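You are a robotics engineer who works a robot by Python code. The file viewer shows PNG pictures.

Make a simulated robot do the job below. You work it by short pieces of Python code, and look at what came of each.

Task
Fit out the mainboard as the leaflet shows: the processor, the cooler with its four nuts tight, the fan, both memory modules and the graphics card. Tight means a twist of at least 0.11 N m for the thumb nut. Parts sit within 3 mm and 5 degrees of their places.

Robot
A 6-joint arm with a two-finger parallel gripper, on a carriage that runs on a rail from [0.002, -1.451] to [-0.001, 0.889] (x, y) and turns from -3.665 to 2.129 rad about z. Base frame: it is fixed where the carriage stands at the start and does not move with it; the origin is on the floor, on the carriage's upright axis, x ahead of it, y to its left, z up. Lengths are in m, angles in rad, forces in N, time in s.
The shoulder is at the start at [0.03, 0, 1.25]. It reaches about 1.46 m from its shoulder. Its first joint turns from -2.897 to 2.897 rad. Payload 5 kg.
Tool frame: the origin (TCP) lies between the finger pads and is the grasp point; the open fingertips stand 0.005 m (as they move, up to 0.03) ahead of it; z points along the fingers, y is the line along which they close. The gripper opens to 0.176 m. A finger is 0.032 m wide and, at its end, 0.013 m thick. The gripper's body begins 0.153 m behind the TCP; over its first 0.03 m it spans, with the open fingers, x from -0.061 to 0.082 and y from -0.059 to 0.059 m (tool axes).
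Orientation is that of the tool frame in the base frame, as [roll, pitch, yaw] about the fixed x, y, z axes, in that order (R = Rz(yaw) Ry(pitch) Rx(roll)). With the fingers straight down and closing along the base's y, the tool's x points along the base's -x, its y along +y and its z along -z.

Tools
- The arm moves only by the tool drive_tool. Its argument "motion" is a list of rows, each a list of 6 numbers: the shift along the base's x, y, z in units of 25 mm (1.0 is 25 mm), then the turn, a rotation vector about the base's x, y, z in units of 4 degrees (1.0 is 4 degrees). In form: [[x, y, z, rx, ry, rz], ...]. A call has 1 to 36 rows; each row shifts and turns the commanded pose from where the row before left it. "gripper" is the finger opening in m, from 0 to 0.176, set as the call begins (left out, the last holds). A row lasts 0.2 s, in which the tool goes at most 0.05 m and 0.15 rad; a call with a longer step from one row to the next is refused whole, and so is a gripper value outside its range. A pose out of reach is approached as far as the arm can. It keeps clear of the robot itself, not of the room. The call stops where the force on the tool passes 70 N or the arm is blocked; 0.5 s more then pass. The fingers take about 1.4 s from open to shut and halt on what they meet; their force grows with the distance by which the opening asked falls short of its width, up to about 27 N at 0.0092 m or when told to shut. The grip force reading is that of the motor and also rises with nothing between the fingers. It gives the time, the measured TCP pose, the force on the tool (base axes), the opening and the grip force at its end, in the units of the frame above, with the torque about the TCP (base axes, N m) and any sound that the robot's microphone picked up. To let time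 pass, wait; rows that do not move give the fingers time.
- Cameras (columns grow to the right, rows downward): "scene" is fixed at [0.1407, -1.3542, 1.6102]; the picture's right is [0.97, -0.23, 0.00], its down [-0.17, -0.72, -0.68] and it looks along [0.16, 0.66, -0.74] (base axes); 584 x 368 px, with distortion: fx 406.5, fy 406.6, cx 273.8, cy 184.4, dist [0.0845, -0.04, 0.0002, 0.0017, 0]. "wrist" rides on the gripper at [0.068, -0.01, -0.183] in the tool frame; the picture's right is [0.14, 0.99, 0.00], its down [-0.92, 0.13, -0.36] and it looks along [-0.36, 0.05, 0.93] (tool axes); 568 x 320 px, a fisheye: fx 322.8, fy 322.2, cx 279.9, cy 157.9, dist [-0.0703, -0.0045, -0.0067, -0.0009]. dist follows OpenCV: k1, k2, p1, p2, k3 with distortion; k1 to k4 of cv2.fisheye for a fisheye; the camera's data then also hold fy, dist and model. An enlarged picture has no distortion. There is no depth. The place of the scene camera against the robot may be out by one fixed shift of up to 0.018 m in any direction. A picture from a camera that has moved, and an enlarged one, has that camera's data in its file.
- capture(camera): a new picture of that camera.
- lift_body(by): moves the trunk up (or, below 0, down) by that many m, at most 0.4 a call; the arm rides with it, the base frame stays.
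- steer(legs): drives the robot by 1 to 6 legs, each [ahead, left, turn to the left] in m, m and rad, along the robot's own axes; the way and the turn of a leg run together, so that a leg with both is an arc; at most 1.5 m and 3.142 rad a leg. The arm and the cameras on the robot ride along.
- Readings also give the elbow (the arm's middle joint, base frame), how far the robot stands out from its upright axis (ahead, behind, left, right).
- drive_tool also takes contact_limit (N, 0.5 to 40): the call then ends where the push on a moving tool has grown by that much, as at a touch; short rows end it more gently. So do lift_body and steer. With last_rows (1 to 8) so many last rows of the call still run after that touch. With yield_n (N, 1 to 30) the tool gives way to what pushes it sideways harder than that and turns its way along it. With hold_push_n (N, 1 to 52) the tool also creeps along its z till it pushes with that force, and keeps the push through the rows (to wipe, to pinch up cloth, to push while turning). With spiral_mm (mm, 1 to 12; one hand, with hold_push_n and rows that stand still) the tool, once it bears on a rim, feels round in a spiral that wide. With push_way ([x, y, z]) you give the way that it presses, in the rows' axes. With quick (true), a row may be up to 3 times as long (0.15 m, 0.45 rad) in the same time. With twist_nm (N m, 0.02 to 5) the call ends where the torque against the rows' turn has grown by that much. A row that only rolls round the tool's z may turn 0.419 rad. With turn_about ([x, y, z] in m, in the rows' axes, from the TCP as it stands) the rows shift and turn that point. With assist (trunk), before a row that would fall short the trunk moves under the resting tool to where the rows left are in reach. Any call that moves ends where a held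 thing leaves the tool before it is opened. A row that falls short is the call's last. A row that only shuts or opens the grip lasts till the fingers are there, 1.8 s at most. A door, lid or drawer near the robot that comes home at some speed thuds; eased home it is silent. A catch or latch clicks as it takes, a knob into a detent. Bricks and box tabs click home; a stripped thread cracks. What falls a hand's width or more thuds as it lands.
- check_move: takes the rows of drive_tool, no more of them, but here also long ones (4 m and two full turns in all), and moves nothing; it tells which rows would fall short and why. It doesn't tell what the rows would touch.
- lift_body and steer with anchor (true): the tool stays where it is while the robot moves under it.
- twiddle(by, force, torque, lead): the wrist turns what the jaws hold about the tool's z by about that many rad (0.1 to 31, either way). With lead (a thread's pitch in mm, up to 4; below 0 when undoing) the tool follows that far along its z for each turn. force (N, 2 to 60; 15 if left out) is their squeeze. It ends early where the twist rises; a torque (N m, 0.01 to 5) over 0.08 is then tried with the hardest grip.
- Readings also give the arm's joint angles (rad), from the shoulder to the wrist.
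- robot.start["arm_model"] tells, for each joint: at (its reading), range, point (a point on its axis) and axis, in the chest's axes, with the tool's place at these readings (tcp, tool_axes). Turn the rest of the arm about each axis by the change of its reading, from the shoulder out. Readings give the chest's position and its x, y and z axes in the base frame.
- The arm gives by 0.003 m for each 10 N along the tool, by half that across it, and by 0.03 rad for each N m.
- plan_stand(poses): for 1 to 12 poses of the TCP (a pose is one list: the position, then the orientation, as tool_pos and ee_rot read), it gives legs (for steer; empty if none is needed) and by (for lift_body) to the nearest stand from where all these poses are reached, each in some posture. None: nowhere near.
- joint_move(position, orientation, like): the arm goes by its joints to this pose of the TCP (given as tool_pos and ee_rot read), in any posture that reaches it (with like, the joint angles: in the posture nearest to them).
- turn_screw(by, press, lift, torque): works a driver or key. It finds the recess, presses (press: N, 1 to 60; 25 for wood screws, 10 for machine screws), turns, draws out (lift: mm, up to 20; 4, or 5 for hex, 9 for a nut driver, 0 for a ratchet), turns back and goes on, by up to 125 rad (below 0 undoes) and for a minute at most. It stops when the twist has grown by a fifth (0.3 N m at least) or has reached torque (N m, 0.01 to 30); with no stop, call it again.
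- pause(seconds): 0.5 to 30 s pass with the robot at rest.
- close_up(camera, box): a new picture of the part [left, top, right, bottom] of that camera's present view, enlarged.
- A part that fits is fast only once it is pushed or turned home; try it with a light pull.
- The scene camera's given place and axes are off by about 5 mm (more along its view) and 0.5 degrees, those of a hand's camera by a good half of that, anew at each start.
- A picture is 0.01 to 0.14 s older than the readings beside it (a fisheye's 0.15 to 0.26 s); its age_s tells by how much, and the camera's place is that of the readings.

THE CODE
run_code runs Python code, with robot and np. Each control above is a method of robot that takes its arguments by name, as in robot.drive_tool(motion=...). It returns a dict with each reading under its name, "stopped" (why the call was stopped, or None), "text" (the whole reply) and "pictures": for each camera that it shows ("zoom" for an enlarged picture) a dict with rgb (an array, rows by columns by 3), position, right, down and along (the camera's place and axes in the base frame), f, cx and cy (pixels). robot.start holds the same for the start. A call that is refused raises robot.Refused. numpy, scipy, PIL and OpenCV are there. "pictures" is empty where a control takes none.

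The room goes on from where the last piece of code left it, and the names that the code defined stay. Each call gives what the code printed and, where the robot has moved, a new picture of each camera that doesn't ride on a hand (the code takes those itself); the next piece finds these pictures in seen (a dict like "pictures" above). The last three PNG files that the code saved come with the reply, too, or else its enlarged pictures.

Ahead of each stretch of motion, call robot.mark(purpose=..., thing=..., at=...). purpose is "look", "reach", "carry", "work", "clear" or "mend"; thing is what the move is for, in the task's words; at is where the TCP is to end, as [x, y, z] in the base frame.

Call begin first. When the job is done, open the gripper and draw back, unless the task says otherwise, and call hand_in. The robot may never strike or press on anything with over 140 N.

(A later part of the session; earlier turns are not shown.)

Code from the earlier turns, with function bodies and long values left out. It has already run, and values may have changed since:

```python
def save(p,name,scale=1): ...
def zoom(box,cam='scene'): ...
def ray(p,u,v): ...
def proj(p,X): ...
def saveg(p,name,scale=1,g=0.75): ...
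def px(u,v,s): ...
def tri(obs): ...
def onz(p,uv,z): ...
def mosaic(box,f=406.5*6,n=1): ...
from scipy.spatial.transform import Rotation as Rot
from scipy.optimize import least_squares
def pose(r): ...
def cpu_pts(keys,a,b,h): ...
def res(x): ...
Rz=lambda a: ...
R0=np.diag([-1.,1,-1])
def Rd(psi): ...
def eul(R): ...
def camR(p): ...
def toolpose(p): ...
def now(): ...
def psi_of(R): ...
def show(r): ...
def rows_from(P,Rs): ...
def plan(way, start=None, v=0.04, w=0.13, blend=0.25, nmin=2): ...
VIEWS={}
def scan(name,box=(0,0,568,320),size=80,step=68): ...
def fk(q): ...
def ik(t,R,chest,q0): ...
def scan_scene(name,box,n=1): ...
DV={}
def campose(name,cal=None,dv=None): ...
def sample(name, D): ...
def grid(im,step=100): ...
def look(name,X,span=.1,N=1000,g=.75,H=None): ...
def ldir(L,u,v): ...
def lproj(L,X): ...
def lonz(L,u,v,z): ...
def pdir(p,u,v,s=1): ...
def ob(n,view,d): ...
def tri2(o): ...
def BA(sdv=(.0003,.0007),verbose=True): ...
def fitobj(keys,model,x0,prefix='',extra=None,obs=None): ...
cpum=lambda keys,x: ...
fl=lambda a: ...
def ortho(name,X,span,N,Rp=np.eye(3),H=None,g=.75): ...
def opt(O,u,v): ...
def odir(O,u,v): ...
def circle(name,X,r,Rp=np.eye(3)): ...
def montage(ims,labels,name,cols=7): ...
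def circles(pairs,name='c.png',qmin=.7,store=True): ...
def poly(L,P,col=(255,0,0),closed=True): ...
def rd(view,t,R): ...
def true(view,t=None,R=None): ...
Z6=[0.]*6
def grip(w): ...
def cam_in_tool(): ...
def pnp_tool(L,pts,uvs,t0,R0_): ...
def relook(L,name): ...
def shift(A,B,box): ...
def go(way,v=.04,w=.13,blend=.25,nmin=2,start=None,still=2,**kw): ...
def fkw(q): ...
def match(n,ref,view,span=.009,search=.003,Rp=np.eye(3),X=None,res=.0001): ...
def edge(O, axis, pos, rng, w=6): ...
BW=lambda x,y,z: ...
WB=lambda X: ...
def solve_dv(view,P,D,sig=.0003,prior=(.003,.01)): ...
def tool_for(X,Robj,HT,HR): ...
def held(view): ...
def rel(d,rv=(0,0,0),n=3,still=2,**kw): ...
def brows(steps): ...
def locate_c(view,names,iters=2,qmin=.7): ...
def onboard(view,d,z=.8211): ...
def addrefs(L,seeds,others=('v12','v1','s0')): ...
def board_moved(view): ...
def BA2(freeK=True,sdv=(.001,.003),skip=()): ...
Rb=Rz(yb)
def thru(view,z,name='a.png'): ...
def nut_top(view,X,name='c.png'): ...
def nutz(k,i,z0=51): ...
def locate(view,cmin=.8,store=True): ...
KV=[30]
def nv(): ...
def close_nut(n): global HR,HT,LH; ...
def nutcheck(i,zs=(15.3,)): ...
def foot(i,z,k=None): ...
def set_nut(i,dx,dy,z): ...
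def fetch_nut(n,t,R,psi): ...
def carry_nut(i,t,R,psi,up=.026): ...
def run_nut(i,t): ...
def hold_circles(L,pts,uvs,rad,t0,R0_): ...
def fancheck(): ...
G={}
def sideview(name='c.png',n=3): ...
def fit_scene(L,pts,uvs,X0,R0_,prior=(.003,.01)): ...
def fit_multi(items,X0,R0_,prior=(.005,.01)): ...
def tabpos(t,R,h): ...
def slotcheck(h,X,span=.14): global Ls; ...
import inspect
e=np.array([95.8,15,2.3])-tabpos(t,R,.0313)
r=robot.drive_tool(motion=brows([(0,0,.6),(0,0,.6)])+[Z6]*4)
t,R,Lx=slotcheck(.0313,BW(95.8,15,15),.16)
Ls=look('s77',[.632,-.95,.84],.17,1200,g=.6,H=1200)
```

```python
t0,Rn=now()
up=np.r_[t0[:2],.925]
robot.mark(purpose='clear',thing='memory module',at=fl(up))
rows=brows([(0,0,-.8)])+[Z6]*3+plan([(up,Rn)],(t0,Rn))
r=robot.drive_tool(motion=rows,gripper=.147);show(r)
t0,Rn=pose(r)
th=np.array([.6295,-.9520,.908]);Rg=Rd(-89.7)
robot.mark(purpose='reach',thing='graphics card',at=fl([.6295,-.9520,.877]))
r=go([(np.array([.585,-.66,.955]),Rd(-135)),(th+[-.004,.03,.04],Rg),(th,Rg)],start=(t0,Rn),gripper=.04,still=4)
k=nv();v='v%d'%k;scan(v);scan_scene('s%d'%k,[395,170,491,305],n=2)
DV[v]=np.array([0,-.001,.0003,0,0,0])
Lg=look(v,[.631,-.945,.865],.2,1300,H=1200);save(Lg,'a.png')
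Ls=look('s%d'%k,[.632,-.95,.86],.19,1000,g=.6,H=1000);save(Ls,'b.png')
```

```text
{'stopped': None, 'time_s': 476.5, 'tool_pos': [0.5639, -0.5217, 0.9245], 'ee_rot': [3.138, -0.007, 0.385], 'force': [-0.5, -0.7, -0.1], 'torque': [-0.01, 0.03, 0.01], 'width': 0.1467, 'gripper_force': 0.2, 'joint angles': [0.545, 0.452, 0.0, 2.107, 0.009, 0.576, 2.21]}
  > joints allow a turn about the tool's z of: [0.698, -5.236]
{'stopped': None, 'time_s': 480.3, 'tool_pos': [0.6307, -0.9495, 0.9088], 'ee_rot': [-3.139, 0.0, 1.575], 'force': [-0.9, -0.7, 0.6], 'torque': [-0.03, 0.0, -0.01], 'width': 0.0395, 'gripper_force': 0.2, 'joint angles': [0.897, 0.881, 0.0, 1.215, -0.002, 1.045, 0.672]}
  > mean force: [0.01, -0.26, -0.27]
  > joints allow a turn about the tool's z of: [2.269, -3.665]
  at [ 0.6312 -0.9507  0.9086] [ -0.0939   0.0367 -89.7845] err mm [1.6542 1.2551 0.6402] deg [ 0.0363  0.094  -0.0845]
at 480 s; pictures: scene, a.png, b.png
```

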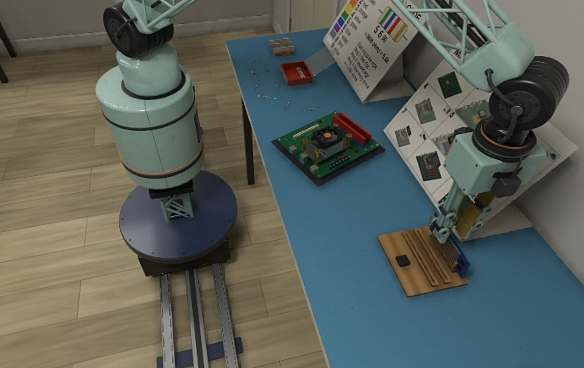

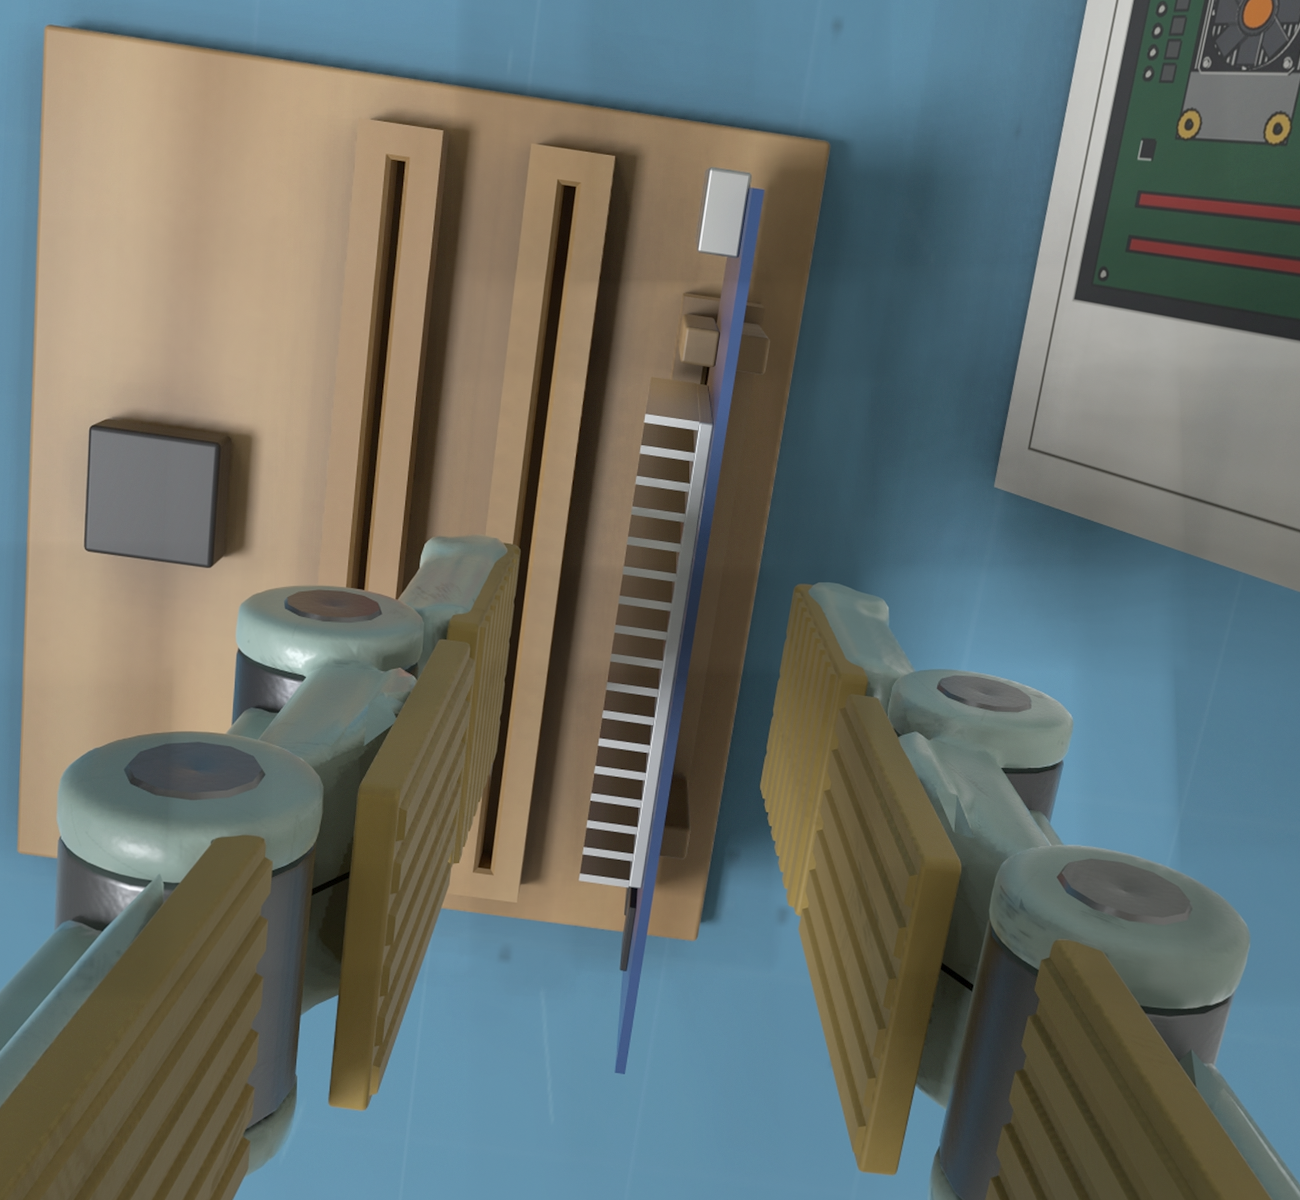

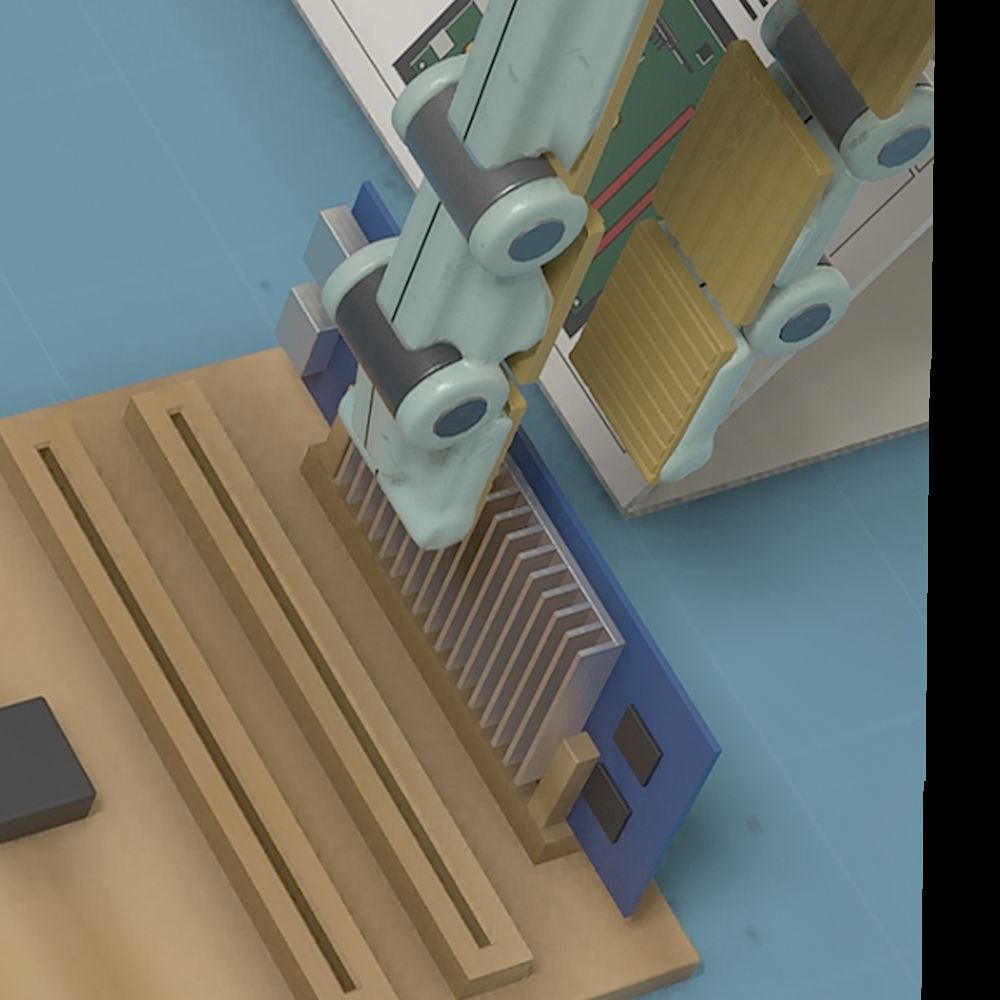

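```python
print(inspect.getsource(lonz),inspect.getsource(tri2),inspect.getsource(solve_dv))
Ls77=look('s77',[.632,-.95,.84],.17,1200,g=.6,H=1200)
obs=dict(nw=((749,188),(456,82)),sw=((615,1072),(933,860)),se=((626,1073),(942,858)),hnw=((645,414),(494,303)),hne=((712,422),(553,291)),hsw=((579,880),(749,728)),hse=((640,887),(810,713)),pnw=((709,168),(397,121)),psw=((698,251),(432,183)))
for n,(a,b) in obs.items():
    z=.8733 if n[0] in 'ns' else .8673 if n[0]=='h' else .864
    print(n,lonz(Lg,*a,z),lonz(Ls77,*b,z),tri2({v:ldir(Lg,*a),'s77':ldir(Ls77,*b)}))
print('ne',lonz(Lg,765,190,.8733));print(true(v)[0],psi_of(true(v)[1]))
```

```text
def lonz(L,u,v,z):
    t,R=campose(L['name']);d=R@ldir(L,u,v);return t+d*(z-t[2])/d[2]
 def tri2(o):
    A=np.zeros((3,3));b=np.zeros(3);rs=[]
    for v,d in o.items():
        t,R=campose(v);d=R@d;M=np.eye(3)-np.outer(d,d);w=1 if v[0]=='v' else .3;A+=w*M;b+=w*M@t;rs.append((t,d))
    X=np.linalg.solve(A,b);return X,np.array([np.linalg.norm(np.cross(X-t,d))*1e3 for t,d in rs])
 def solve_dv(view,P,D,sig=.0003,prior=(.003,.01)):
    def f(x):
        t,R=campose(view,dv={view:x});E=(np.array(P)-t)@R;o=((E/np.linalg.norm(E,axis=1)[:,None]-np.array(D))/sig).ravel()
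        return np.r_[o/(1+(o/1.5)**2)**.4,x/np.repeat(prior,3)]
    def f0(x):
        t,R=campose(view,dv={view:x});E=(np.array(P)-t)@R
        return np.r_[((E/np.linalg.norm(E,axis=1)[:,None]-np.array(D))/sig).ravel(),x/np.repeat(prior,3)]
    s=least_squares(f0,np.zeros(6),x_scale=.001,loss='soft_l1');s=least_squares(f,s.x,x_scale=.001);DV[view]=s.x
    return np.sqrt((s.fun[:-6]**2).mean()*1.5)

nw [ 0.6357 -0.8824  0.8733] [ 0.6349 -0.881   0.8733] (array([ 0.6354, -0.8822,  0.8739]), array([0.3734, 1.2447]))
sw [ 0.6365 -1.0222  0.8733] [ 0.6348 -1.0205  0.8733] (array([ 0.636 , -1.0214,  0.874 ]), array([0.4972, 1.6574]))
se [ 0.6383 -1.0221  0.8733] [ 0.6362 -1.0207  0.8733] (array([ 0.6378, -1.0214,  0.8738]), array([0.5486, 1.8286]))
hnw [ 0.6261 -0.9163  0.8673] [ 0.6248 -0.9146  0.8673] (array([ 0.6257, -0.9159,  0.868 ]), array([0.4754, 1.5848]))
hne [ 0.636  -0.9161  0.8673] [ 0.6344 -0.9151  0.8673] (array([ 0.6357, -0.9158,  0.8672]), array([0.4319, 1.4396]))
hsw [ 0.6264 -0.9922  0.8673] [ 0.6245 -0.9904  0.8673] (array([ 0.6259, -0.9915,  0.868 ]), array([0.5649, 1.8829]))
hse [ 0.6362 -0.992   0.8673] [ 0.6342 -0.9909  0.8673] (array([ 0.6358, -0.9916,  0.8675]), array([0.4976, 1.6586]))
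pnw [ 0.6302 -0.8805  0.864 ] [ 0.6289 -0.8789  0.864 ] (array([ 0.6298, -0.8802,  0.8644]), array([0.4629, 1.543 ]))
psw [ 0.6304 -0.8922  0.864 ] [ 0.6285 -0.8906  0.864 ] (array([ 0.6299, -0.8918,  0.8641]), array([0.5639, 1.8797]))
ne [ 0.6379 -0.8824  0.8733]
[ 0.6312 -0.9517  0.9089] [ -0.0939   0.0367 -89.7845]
at 480 s; pictures: none, as the robot has not moved
```

```python
t0,Rn=true(v)
tg=t0+[.0007,-.0015,-.031]
r=go([(tg,Rn)],start=(t0,Rn),gripper=.026,still=3,v=.012)
k=nv();v='v%d'%k;scan(v,(130,0,430,320));DV[v]=np.array([0,-.001,.0003,0,0,0])
Lg=look(v,[.631,-.942,.865],.18,900,H=1300);
Lg=look(v,[.631,-.942,.865],.11,900,H=1400)
save(Lg,'a.png');print(true(v)[0])
```

```text
{'stopped': None, 'time_s': 482.0, 'tool_pos': [0.6313, -0.952, 0.8778], 'ee_rot': [-3.139, 0.0, 1.575], 'force': [0.4, -0.1, 0.6], 'torque': [0.01, 0.01, 0.05], 'width': 0.0263, 'gripper_force': 0.0, 'joint angles': [0.897, 0.909, 0.0, 1.223, -0.002, 1.007, 0.672]}
  > mean force: [0.12, 0.31, -0.25]
  > joints allow a turn about the tool's z of: [2.269, -3.665]
  at [ 0.6319 -0.9521  0.8763] [ -0.0721   0.1064 -89.7979] err mm [ 0.0531  1.121  -1.6784] deg [ 0.0698 -0.0216 -0.0135]
[ 0.6319 -0.9531  0.8766]
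at 482 s; pictures: scene, a.png
```

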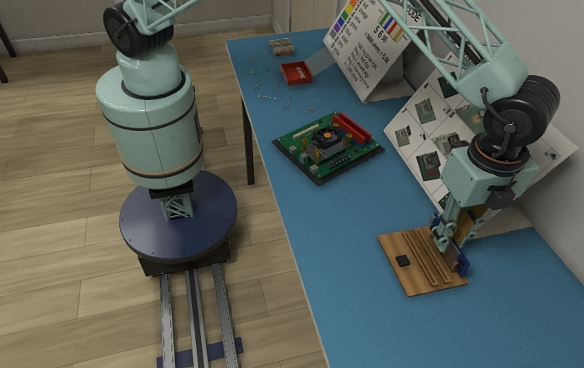

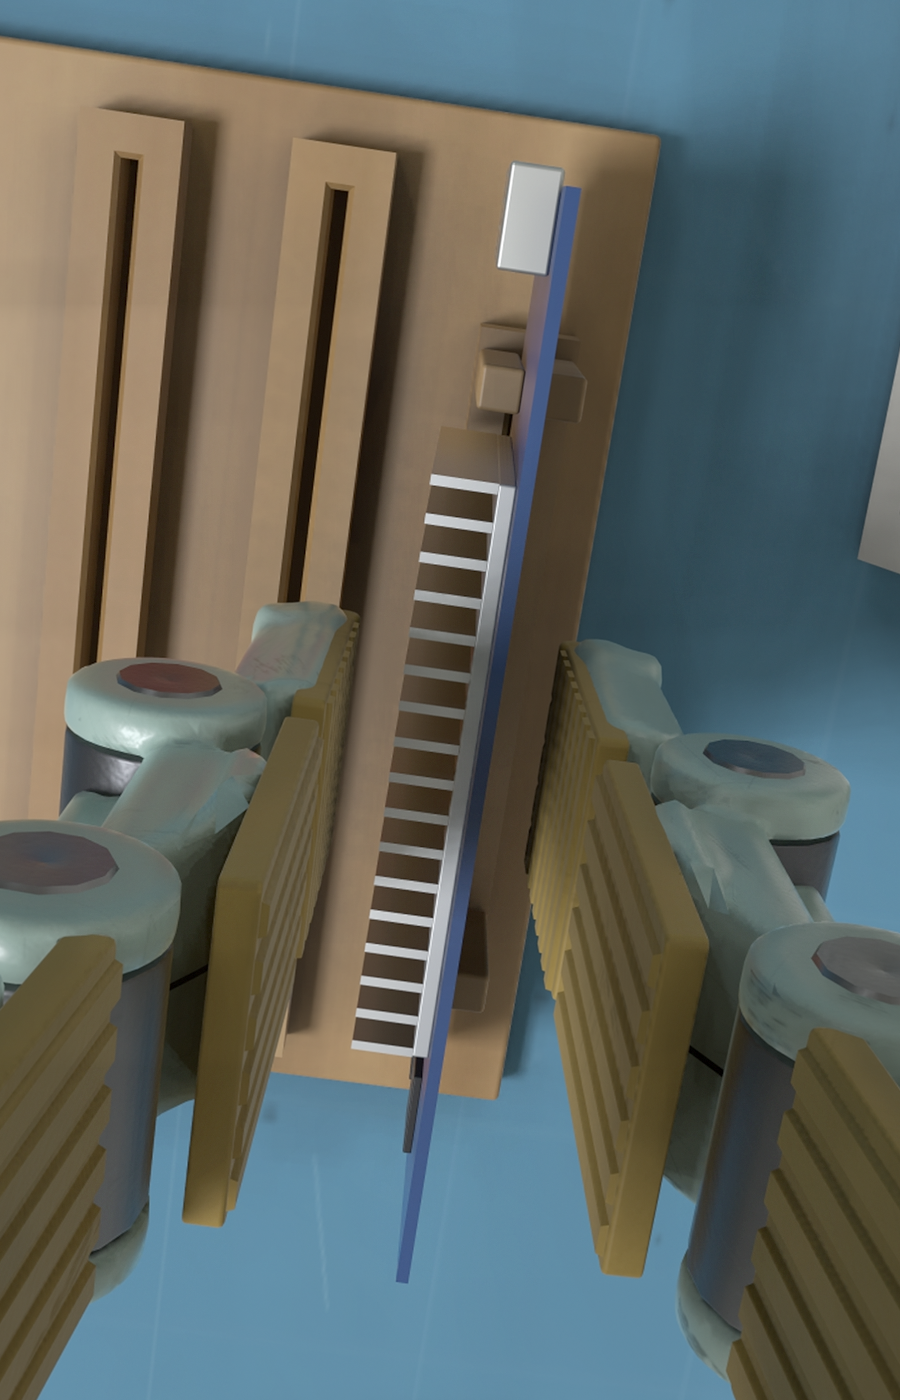

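```python
print(lonz(Lg,431,475,.8673),lonz(Lg,352,1048,.8673),lonz(Lg,580,188,.8733),lonz(Lg,408,1282,.8733))
r=robot.drive_tool(motion=[Z6]*3,gripper=0);show(r)
t0,Rn=pose(r)
assert .008<r['width']<.015
robot.mark(purpose='carry',thing='graphics card',at=fl(BW(5,89.7,70)))
r=go([(t0+[0,0,.055],Rn)],start=(t0,Rn),v=.012,still=3)
k=nv();v='v%d'%k;scan(v,(130,0,430,320));DV[v]=np.array([-.0014,.0003,0,0,0,0])
Lx=relook(Lg,v);save(Lx,'a.png')
scan_scene('s%d'%k,[400,180,496,290],n=3)
Ls=look('s%d'%k,[.632,-.95,.893],.17,1200,g=.6,H=1200);save(Ls,'b.png')
```

```text
[ 0.6248 -0.9147  0.8673] [ 0.6251 -0.9895  0.8673] [ 0.6362 -0.8809  0.8733] [ 0.6366 -1.019   0.8733]
{'stopped': None, 'time_s': 483.2, 'tool_pos': [0.6314, -0.952, 0.8778], 'ee_rot': [-3.139, 0.0, 1.573], 'force': [-0.6, -0.4, -0.3], 'torque': [0.01, 0.01, -0.03], 'width': 0.0121, 'gripper_force': 27.0, 'joint angles': [0.897, 0.909, 0.0, 1.225, -0.002, 1.007, 0.672]}
  > mean force: [0.15, -0.27, -0.11]
  > joints allow a turn about the tool's z of: [2.269, -3.665]
{'stopped': None, 'time_s': 485.5, 'tool_pos': [0.6303, -0.9525, 0.9343], 'ee_rot': [-3.139, 0.002, 1.575], 'force': [-0.2, -0.2, -2.2], 'torque': [0.0, -0.02, 0.0], 'width': 0.0118, 'gripper_force': 26.8, 'joint angles': [0.899, 0.871, 0.0, 1.185, -0.002, 1.086, 0.672]}
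  > mean force: [0.29, 0.03, -1.14]
  > joints allow a turn about the tool's z of: [2.269, -3.665]
  at [ 0.6312 -0.9534  0.9332] [ -0.1355  -0.0663 -89.8251] err mm [-0.2259 -1.382   0.355 ] deg [-0.0663 -0.0132  0.0487]
at 485 s; pictures: scene, a.png, b.png
```

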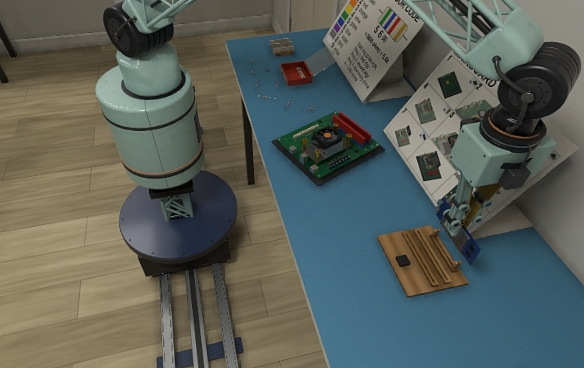

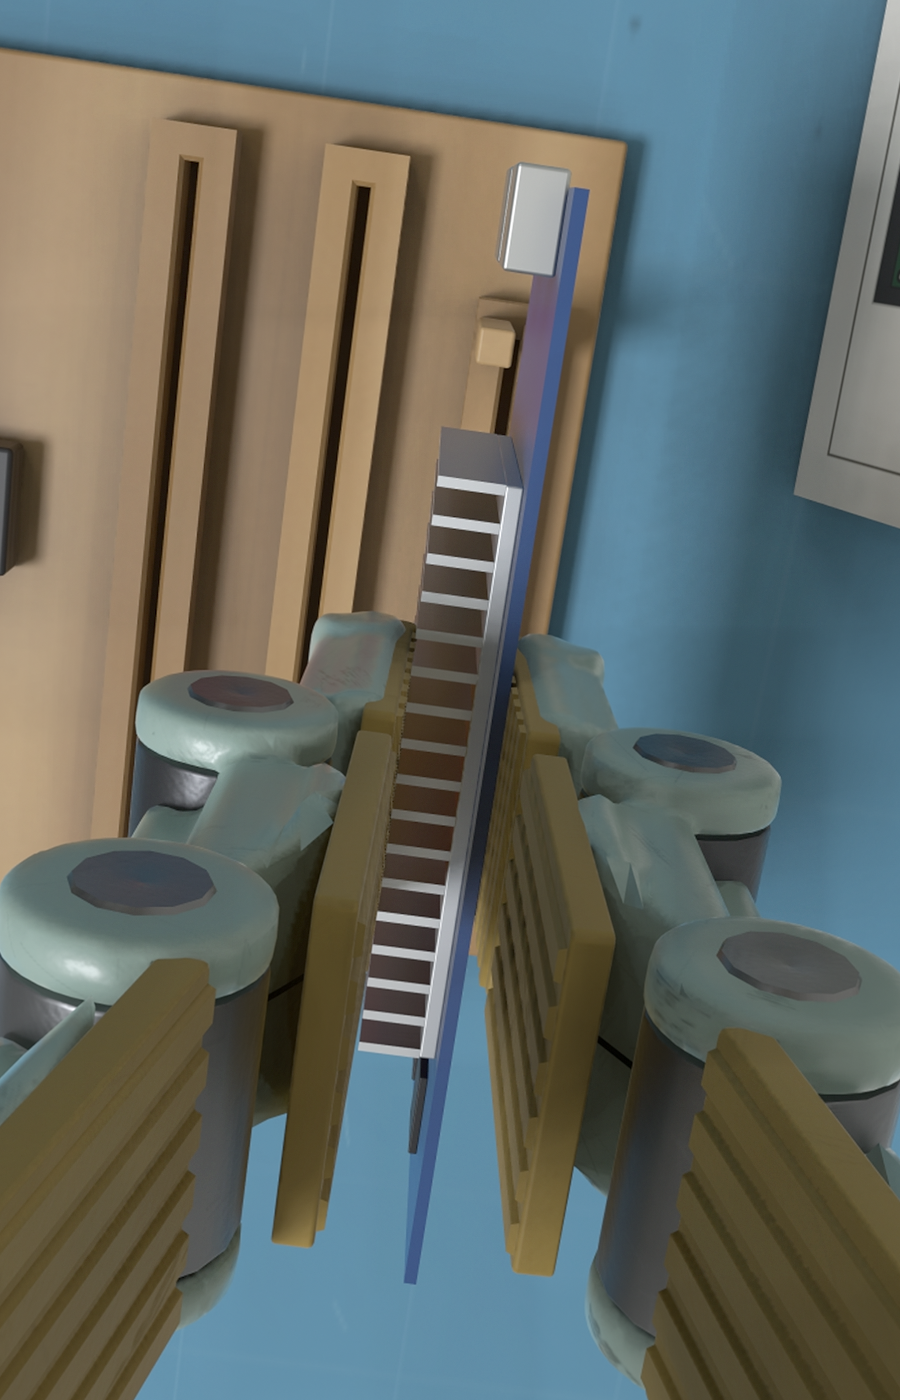

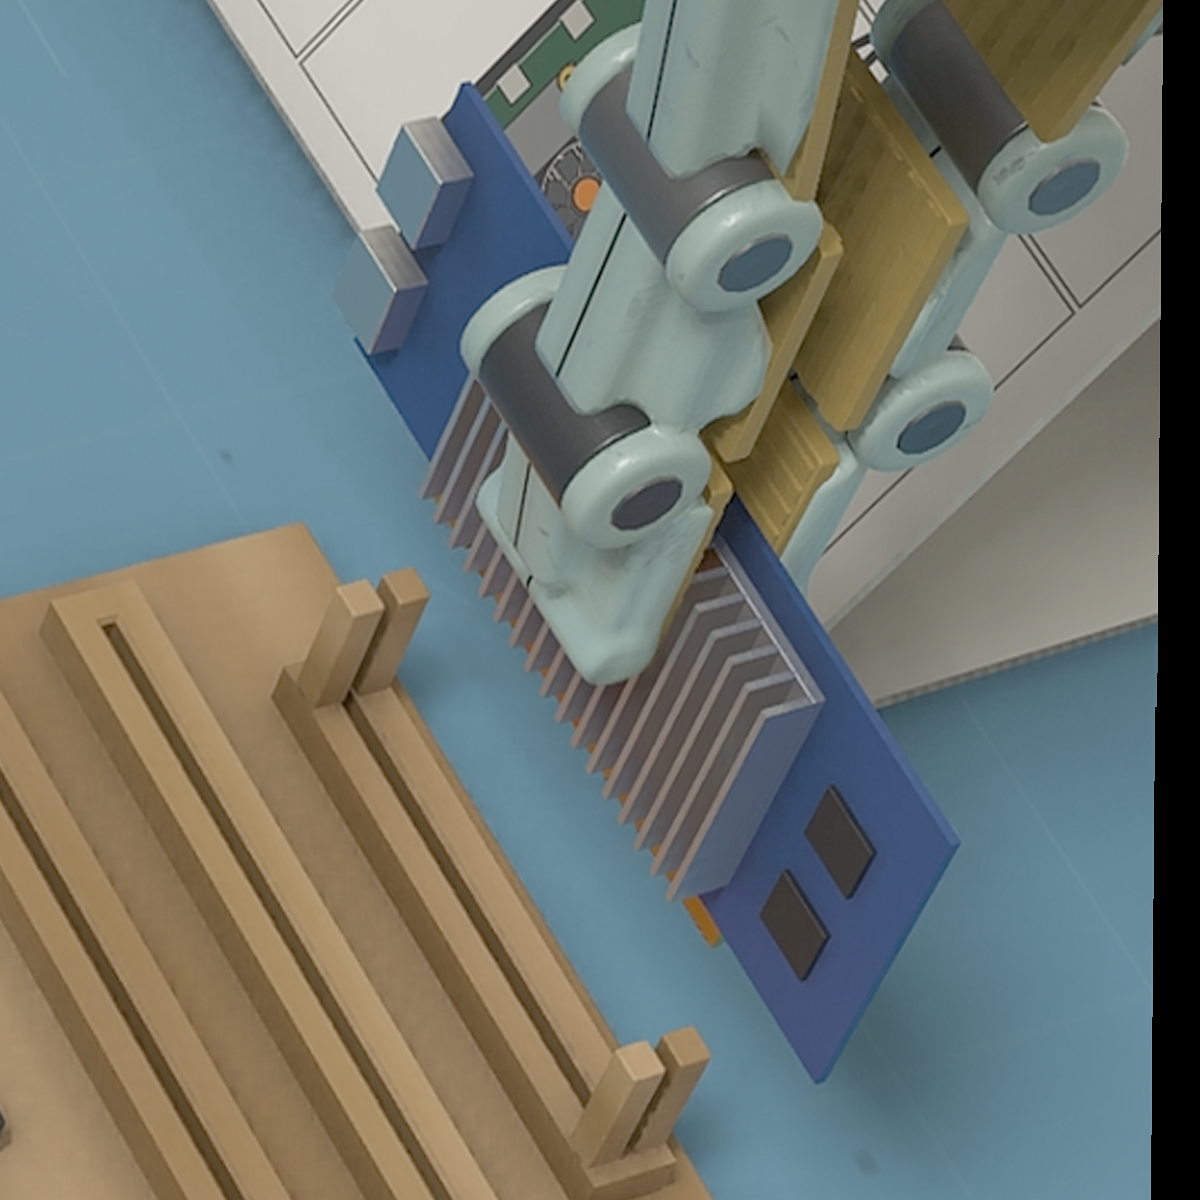

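```python
print(v,KV)
L78=look('v78',[.631,-.945,.865],.2,1300,H=1200);L79=Lg;L80=Lx;S80=Ls
P0=dict(a=69.8,th=.9,H=58,h0=-35.7,h1=39.8,hy=-10.9,hz0=-6,hz1=-50,t1=44,tz=-63.5)
def CP(p):
    return dict(nw=(-p['a'],-p['th'],0),ne=(-p['a'],p['th'],0),sw=(p['a'],-p['th'],0),se=(p['a'],p['th'],0),bsw=(p['a'],-p['th'],-p['H']),bse=(p['a'],p['th'],-p['H']),bnw=(-p['a'],-p['th'],-p['H']),
      hnw=(p['h0'],p['hy'],p['hz0']),hne=(p['h0'],-p['th'],p['hz0']),hsw=(p['h1'],p['hy'],p['hz0']),hse=(p['h1'],-p['th'],p['hz0']),
      hbnw=(p['h0'],p['hy'],p['hz1']),hbne=(p['h0'],-p['th'],p['hz1']),hbsw=(p['h1'],p['hy'],p['hz1']),hbse=(p['h1'],-p['th'],p['hz1']),tsw=(p['t1'],-p['th'],p['tz']),tse=(p['t1'],p['th'],p['tz']))
OB=[(L78,1,dict(nw=(749,188),ne=(765,190),sw=(615,1072),se=(626,1073),hnw=(645,414),hne=(712,423),hsw=(579,880),hse=(640,887),hbnw=(651,377))),
(L79,1,dict(nw=(562,186),ne=(580,188),sw=(396,1281),se=(408,1282),hnw=(431,474),hne=(515,486),hsw=(352,1048),hse=(427,1057),hbnw=(441,427),hbne=(510,437))),
(L80,1,dict(nw=(570,187),ne=(589,189),sw=(404,1283),se=(416,1284),hnw=(437,476),hne=(523,488),hsw=(358,1049),hse=(434,1058),hbnw=(442,427),hbne=(511,437))),
(Ls77,.7,dict(nw=(456,82),sw=(933,860),se=(942,858),hnw=(494,303),hne=(553,291),hsw=(749,728),hse=(810,713),bsw=(812,1087),bse=(820,1085),hbsw=(665,905))),
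(S80,.7,dict(nw=(466,82),sw=(951,847),se=(960,845),bsw=(816,1083),bse=(825,1081),bnw=(355,340),hsw=(767,712),hse=(824,698),hbsw=(668,901),hbse=(726,886),hbnw=(418,494),tsw=(710,945),tse=(719,943)))]
keys=list(P0)
def fcard(x):
    p={k_:P0[k_]+x[i] for i,k_ in enumerate(keys)};C=CP(p);n=len(keys);o=[]
    poses=[(np.array([.6355,-.9505,.8733])+x[n:n+3]*1e-3,Rot.from_rotvec(np.radians(x[n+3:n+6])).as_matrix()@Rz(-90)),(np.array([.6355,-.9505,.9293])+x[n+6:n+9]*1e-3,Rot.from_rotvec(np.radians(x[n+9:n+12])).as_matrix()@Rz(-90))]
    for j,(L,w,ob) in enumerate(OB):
        X,Rm=poses[1 if j in(2,4) else 0]
        if j<3: DV[L['name']]=np.r_[x[n+12+6*j:n+15+6*j]*1e-3,np.radians(x[n+15+6*j:n+18+6*j])]
        o.append(((lproj(L,np.array([C[q] for q in ob])*1e-3@Rm.T+X)-np.array(list(ob.values())))*w).ravel())
    fcard.out=p,poses
    return np.concatenate(o+[x[n+12:]/np.tile([1.5]*3+[.1]*3,3)])
s=least_squares(fcard,np.zeros(len(keys)+30));fcard(s.x);p,poses=fcard.out
print({k_:round(q,2) for k_,q in p.items()});print(s.fun.round(1))
for X,Rm in poses: print(X,Rot.from_matrix(Rm@Rz(90)).as_rotvec(degrees=True))
t,R=true(v);X,Rm=poses[1];HT=(X-t)@R;HR=R.T@Rm;print(HT*1e3,Rot.from_matrix(R0@HR).as_rotvec(degrees=True))
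# the rack's own slot
print('rack rail',lonz(S80,285,668,.8153),lonz(S80,597,1183,.8153),lonz(S80,675,1163,.8153))
```

```text
v80 [80]
{'a': np.float64(69.87), 'th': np.float64(0.91), 'H': np.float64(57.81), 'h0': np.float64(-35.95), 'h1': np.float64(39.67), 'hy': np.float64(-10.89), 'hz0': np.float64(-5.81), 'hz1': np.float64(-50.08), 't1': np.float64(42.01), 'tz': np.float64(-62.11)}
[ 1.2 -0.2 -1.7 -0.3 -0.9 -0.2 -0.8  0.3  0.2  0.1  0.2  0.8  0.4 -1.1  0.9  0.5  0.5 -0.   0.9 -0.1 -0.4  0.4 -1.1  0.   0.6  0.9 -0.3  0.2 -0.2  0.3 -0.3
 -1.3  0.5  0.2  0.1 -0.3  0.1 -0.3  1.7  0.3 -0.6  0.7 -1.4 -0.5  0.2  0.2  0.7  0.  -0.9 -0.1  0.4 -0.   0.3  0.7 -0.4 -0.6 -0.3 -0.8 -1.8  1.3 -0.2  1.2
  1.3  0.  -0.2  2.   0.6 -1.1  1.5  0.5  1.4 -2.4 -1.7 -0.2  0.2 -1.4 -1.2  0.2 -2.5  0.3 -0.4 -0.7  1.  -1.6 -1.   1.1  0.1  0.1  0.2 -0.7 -0.6  2.2  1.4
 -0.1  0.5  0.6  0.7 -1.2  0.4 -0.  -0.5  0.4  0.5 -0.4 -0.7  0.5 -0.4  0.1 -0.4 -0.8  0.2 -0.4  1.1  0.2 -0.2 -1.   0.5 -0.  -0.8  0.8  0.5 -1.7]
[ 0.6359 -0.9505  0.8725] [ 0.0184 -1.2387  0.1284]
[ 0.6367 -0.9512  0.9269] [ 0.0689 -0.0872  0.0672]
[2.2669 4.7719 5.0969] [0.2706 0.0583 0.0662]
rack rail [ 0.6292 -0.9011  0.8153] [ 0.6302 -0.9999  0.8153] [ 0.6436 -1.0007  0.8153]
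at 485 s; pictures: none, as the robot has not moved
```

```python
CM=CP(p);LR=Lg
Xh=BW(5.0,94.7,8+63+6)
t1,R1=tool_for(Xh,Rb,HT,HR);print(t1,psi_of(R1))
t1=t1+[-.0003,.001,-.0003]
t0,Rn=now()
way=[(np.array([.60,-.875,.985]),Rd(-72)),(np.r_[t1[:2],.985],R1),(t1,R1)]
rows=plan(way,(t0,Rn),blend=.2);print(len(rows))
print(robot.check_move(motion=rows)['text'])
robot.mark(purpose='carry',thing='graphics card',at=fl(t1-[0,0,.011]))
r=go(way,start=(t0,Rn),blend=.2,still=4)
def cardcheck(n=2):
    global Ls,Lx,v
    k=nv();v='v%d'%k;scan(v);scan_scene('s%d'%k,[255,85,351,165],n=n);t,R=locate(v);held(v);print('tab',tabpos(t,R,.063).round(2))
    Lx=relook(LR,v);Ls=look('s%d'%k,BW(5,94.7,25),.14,1400,g=.6,H=1200);save(Lx,'a.png');save(Ls,'b.png');return t,R
t,R=cardcheck()
```

```text
[ 0.454  -0.4864  0.9033] [-0.2705 -0.0585 21.6349]
19
every row is in reach
{'stopped': None, 'time_s': 490.1, 'tool_pos': [0.455, -0.4833, 0.903], 'ee_rot': [3.141, 0.002, -2.768], 'force': [0.5, -0.4, -0.9], 'torque': [-0.02, -0.04, 0.03], 'width': 0.0118, 'gripper_force': 26.8, 'joint angles': [0.592, 0.375, 0.0, 2.353, 0.002, 0.412, -0.965]}
  > mean force: [0.16, 0.1, -1.33]
  > joints allow a turn about the tool's z of: [3.84, -1.92]
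  at [ 0.4547 -0.4854  0.9035] [-0.0664 -0.0557 21.2421] err mm [1.0728 0.0818 0.4854] deg [ 0.189   0.0772 -0.3926]
v81 14 pts rms 0.32 dv [ 0.65 -1.18  0.01] [-0.01 -0.05  0.11] tool in board [ 8.54 89.34 82.32] [-0.1  -0.1  -0.35]
held in board [ 6.31 94.11 77.21] [ 0.17 -0.04 -0.28]
tab [ 6.36 94.3  14.21]
at 490 s; pictures: scene, a.png, b.png
```

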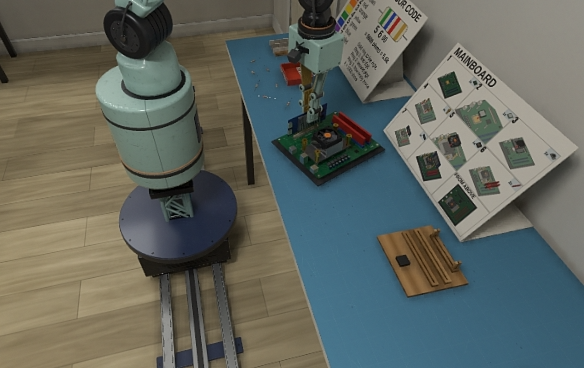

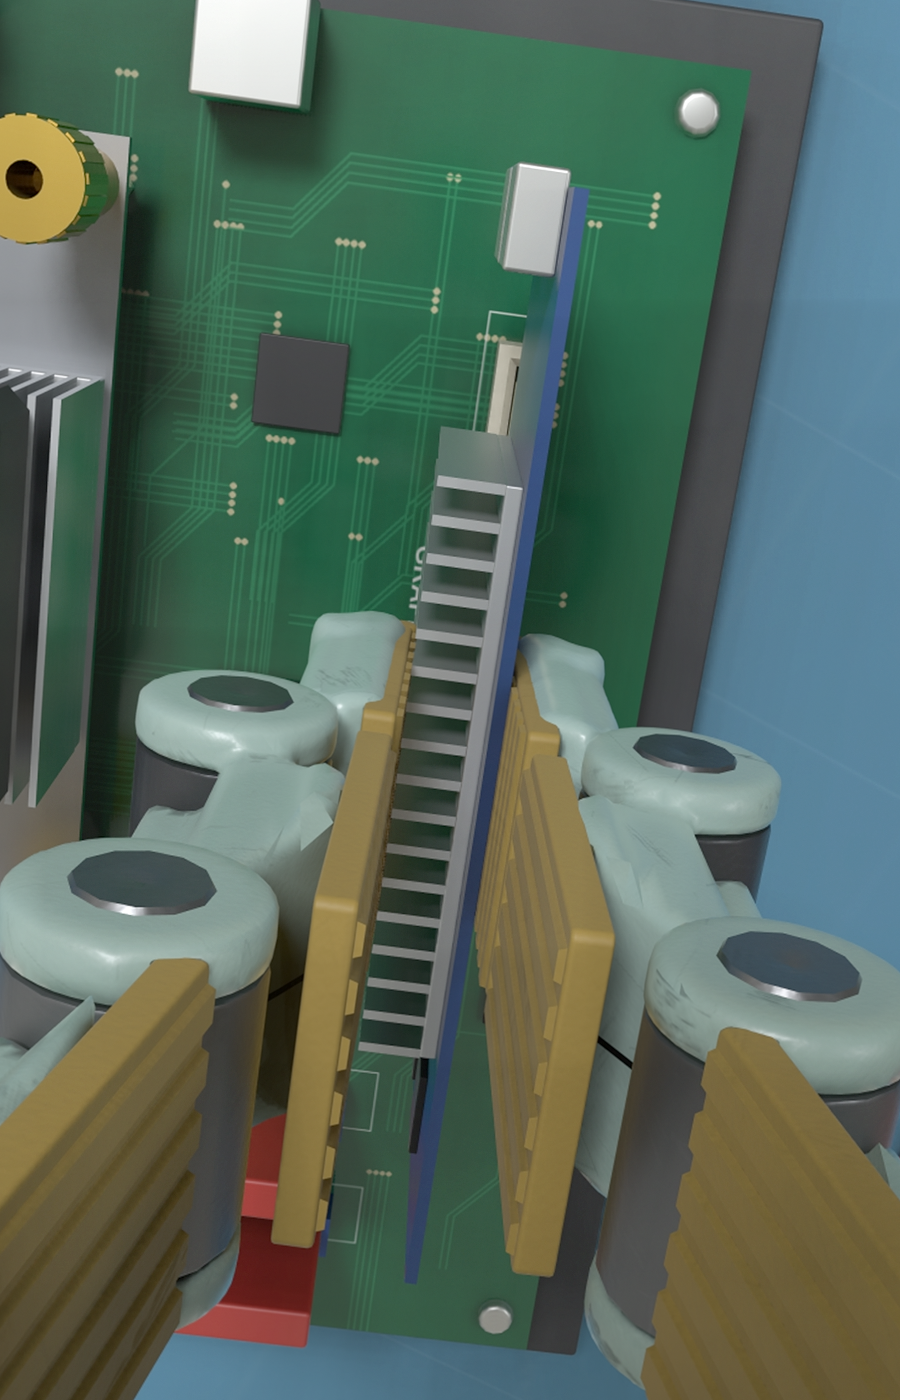

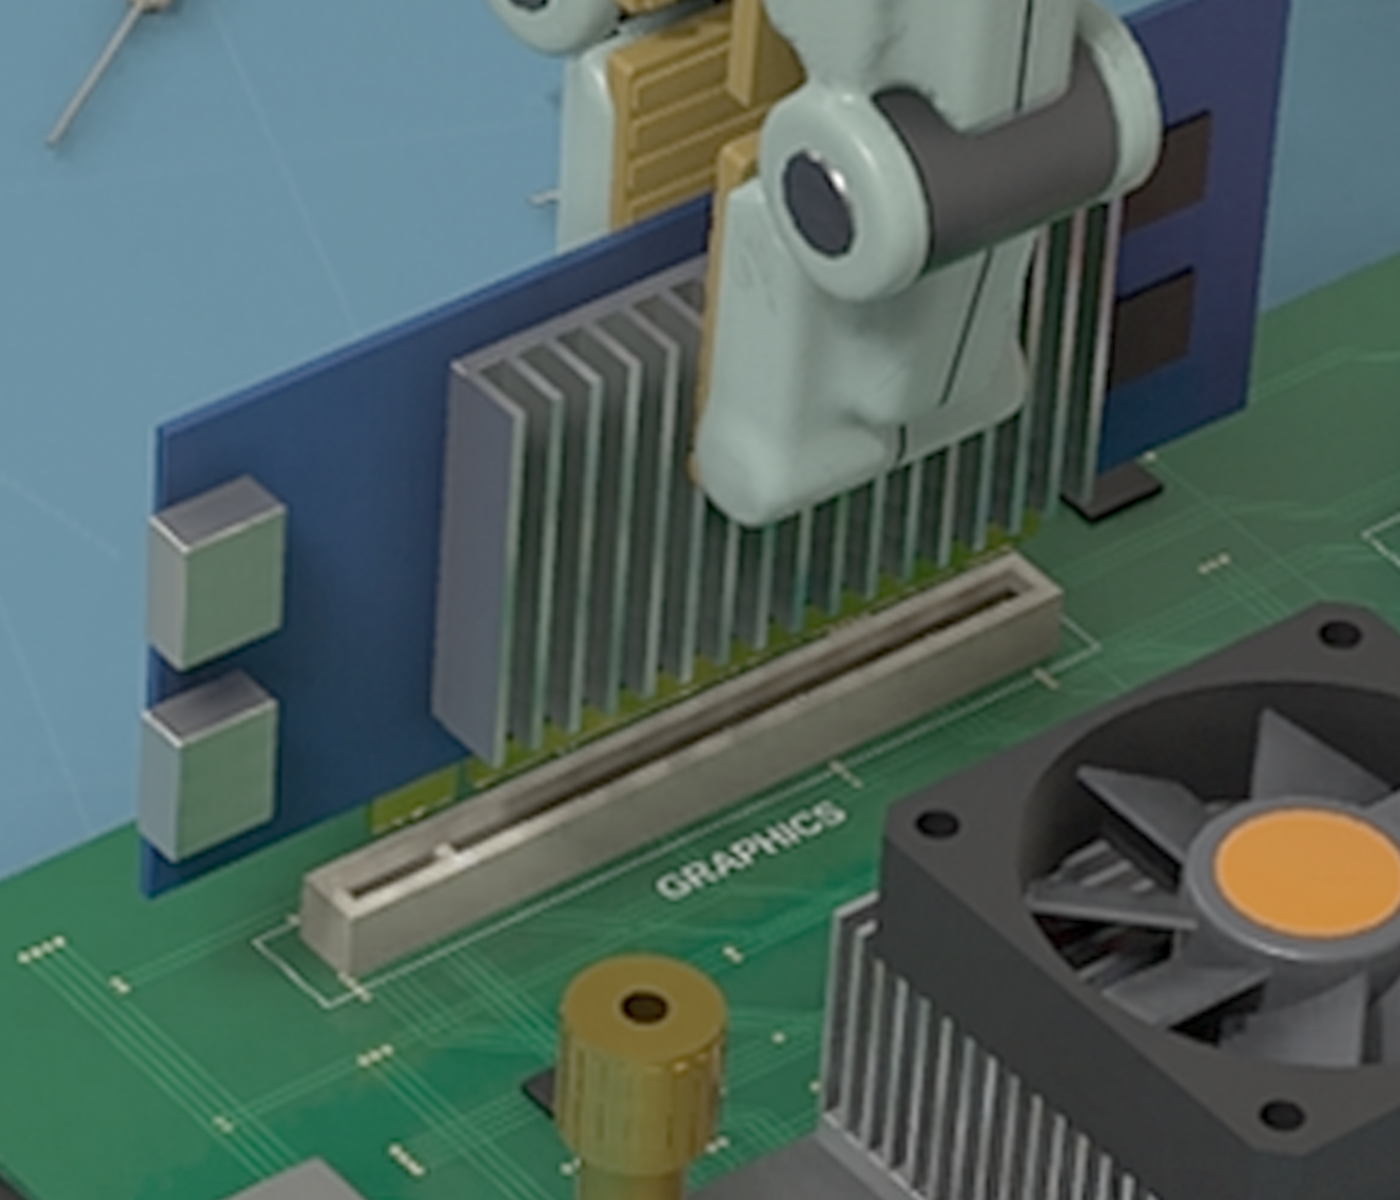

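```python
def cardover(t,R):
    Xm=t+R@HT;Rm=R@HR;W=lambda q:np.array(q,float)*1e-3@Rm.T+Xm
    La=look(v,BW(-40,94.7,12),.04,700,H=1200);L2=dict(Ls,rgb=Ls['rgb'].copy())
    for L in(La,L2):
        poly(L,W([(-70,-.9,0),(70,-.9,0),(70,-.9,-57.8),(42,-.9,-57.8),(42,-.9,-63),(-42,-.9,-63),(-42,-.9,-57.8),(-70,-.9,-57.8)]),(255,255,0))
        poly(L,W([CM['hnw'],CM['hne'],CM['hbne'],CM['hbnw']]),(255,0,255))
        poly(L,[BW(5+a,94.7+b,8) for a,b in((-45.8,-3.8),(45.8,-3.8),(45.8,3.8),(-45.8,3.8))],(255,0,0))
        poly(L,[BW(5-42,94.7,8),BW(5+42,94.7,8)],(0,255,255))
    save(La,'a.png');save(L2,'b.png')
cardover(t,R)
```

```text
at 490 s; pictures: a.png, b.png
```

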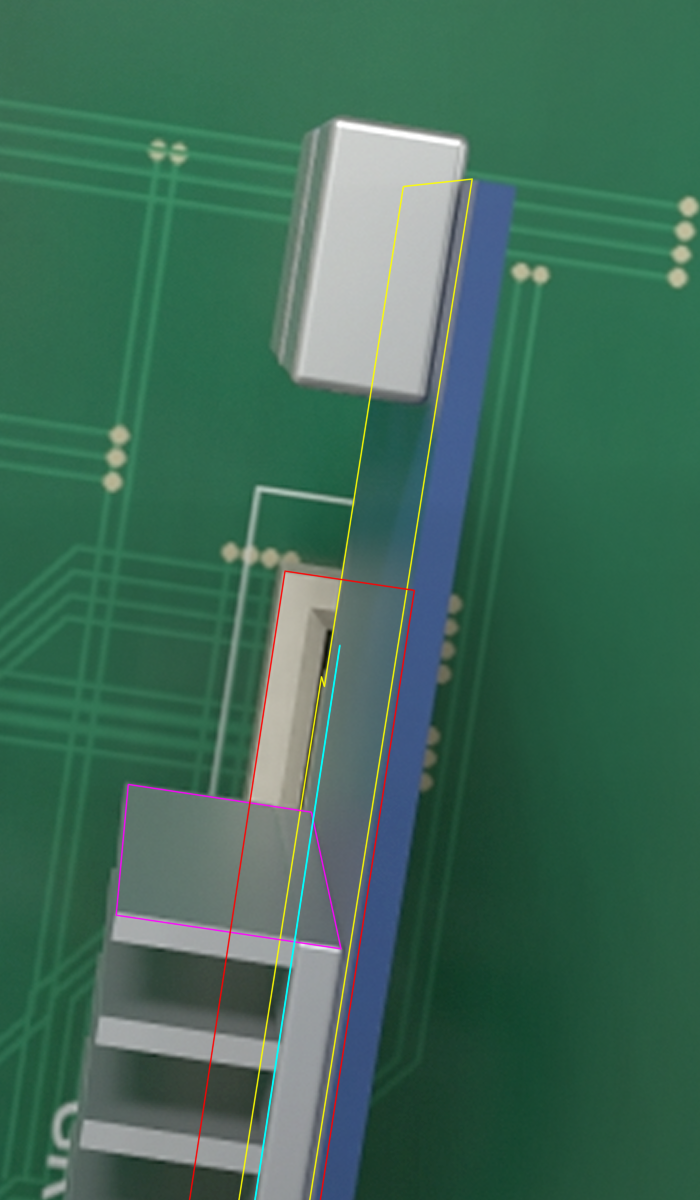

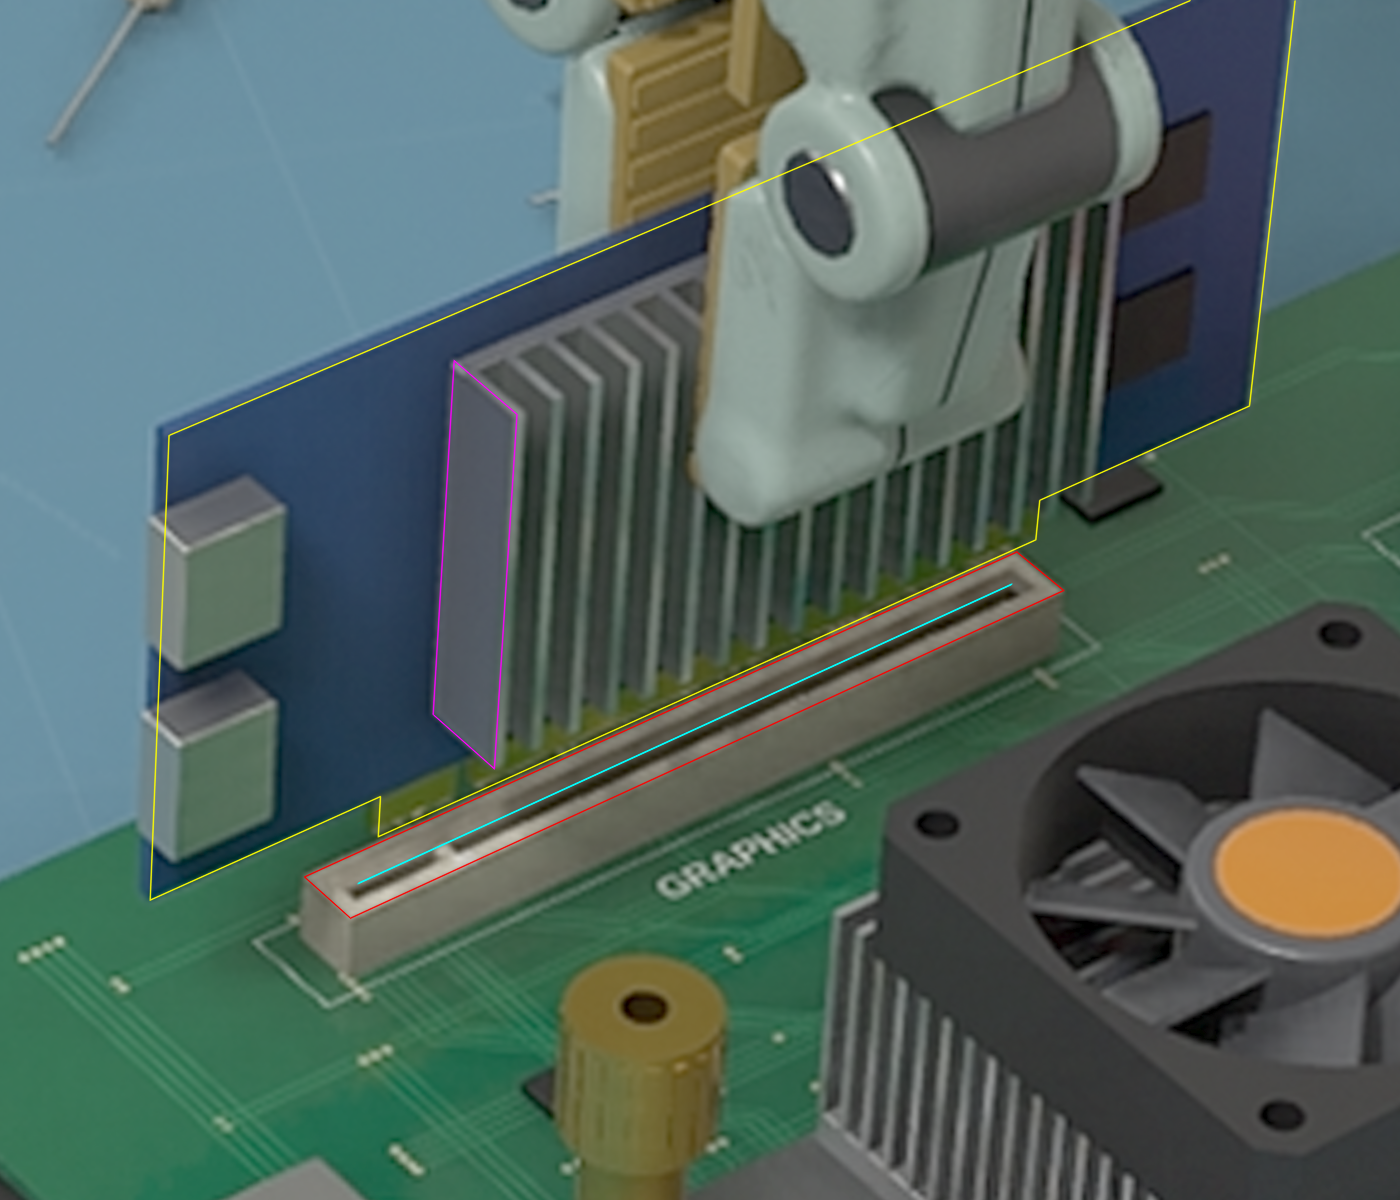

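```python
r=robot.drive_tool(motion=brows([(-.55,.2,-2.2,0,0,.13),(-.35,.1,-1.5,0,0,.1),(-.1,.05,-.6)])+[Z6]*3);show(r)
t,R=cardcheck();cardover(t,R)
```

```text
{'stopped': None, 'time_s': 491.4, 'tool_pos': [0.4529, -0.4864, 0.899], 'ee_rot': [-3.141, 0.0, -2.759], 'force': [0.7, 0.5, -1.2], 'torque': [-0.01, -0.02, 0.01], 'width': 0.0118, 'gripper_force': 26.2, 'joint angles': [0.595, 0.38, 0.0, 2.358, 0.002, 0.401, -0.977]}
  > mean force: [-0.14, 0.17, -0.94]
  > joints allow a turn about the tool's z of: [4.014, -1.92]
v82 14 pts rms 0.29 dv [ 0.11 -0.47  1.14] [ 0.04 -0.01 -0.03] tool in board [ 6.38 89.19 78.03] [-0.1  -0.08  0.15]
held in board [ 4.11 93.95 72.93] [ 0.17 -0.02  0.21]
tab [ 4.13 94.13  9.93]
at 491 s; pictures: scene, a.png, b.png
```

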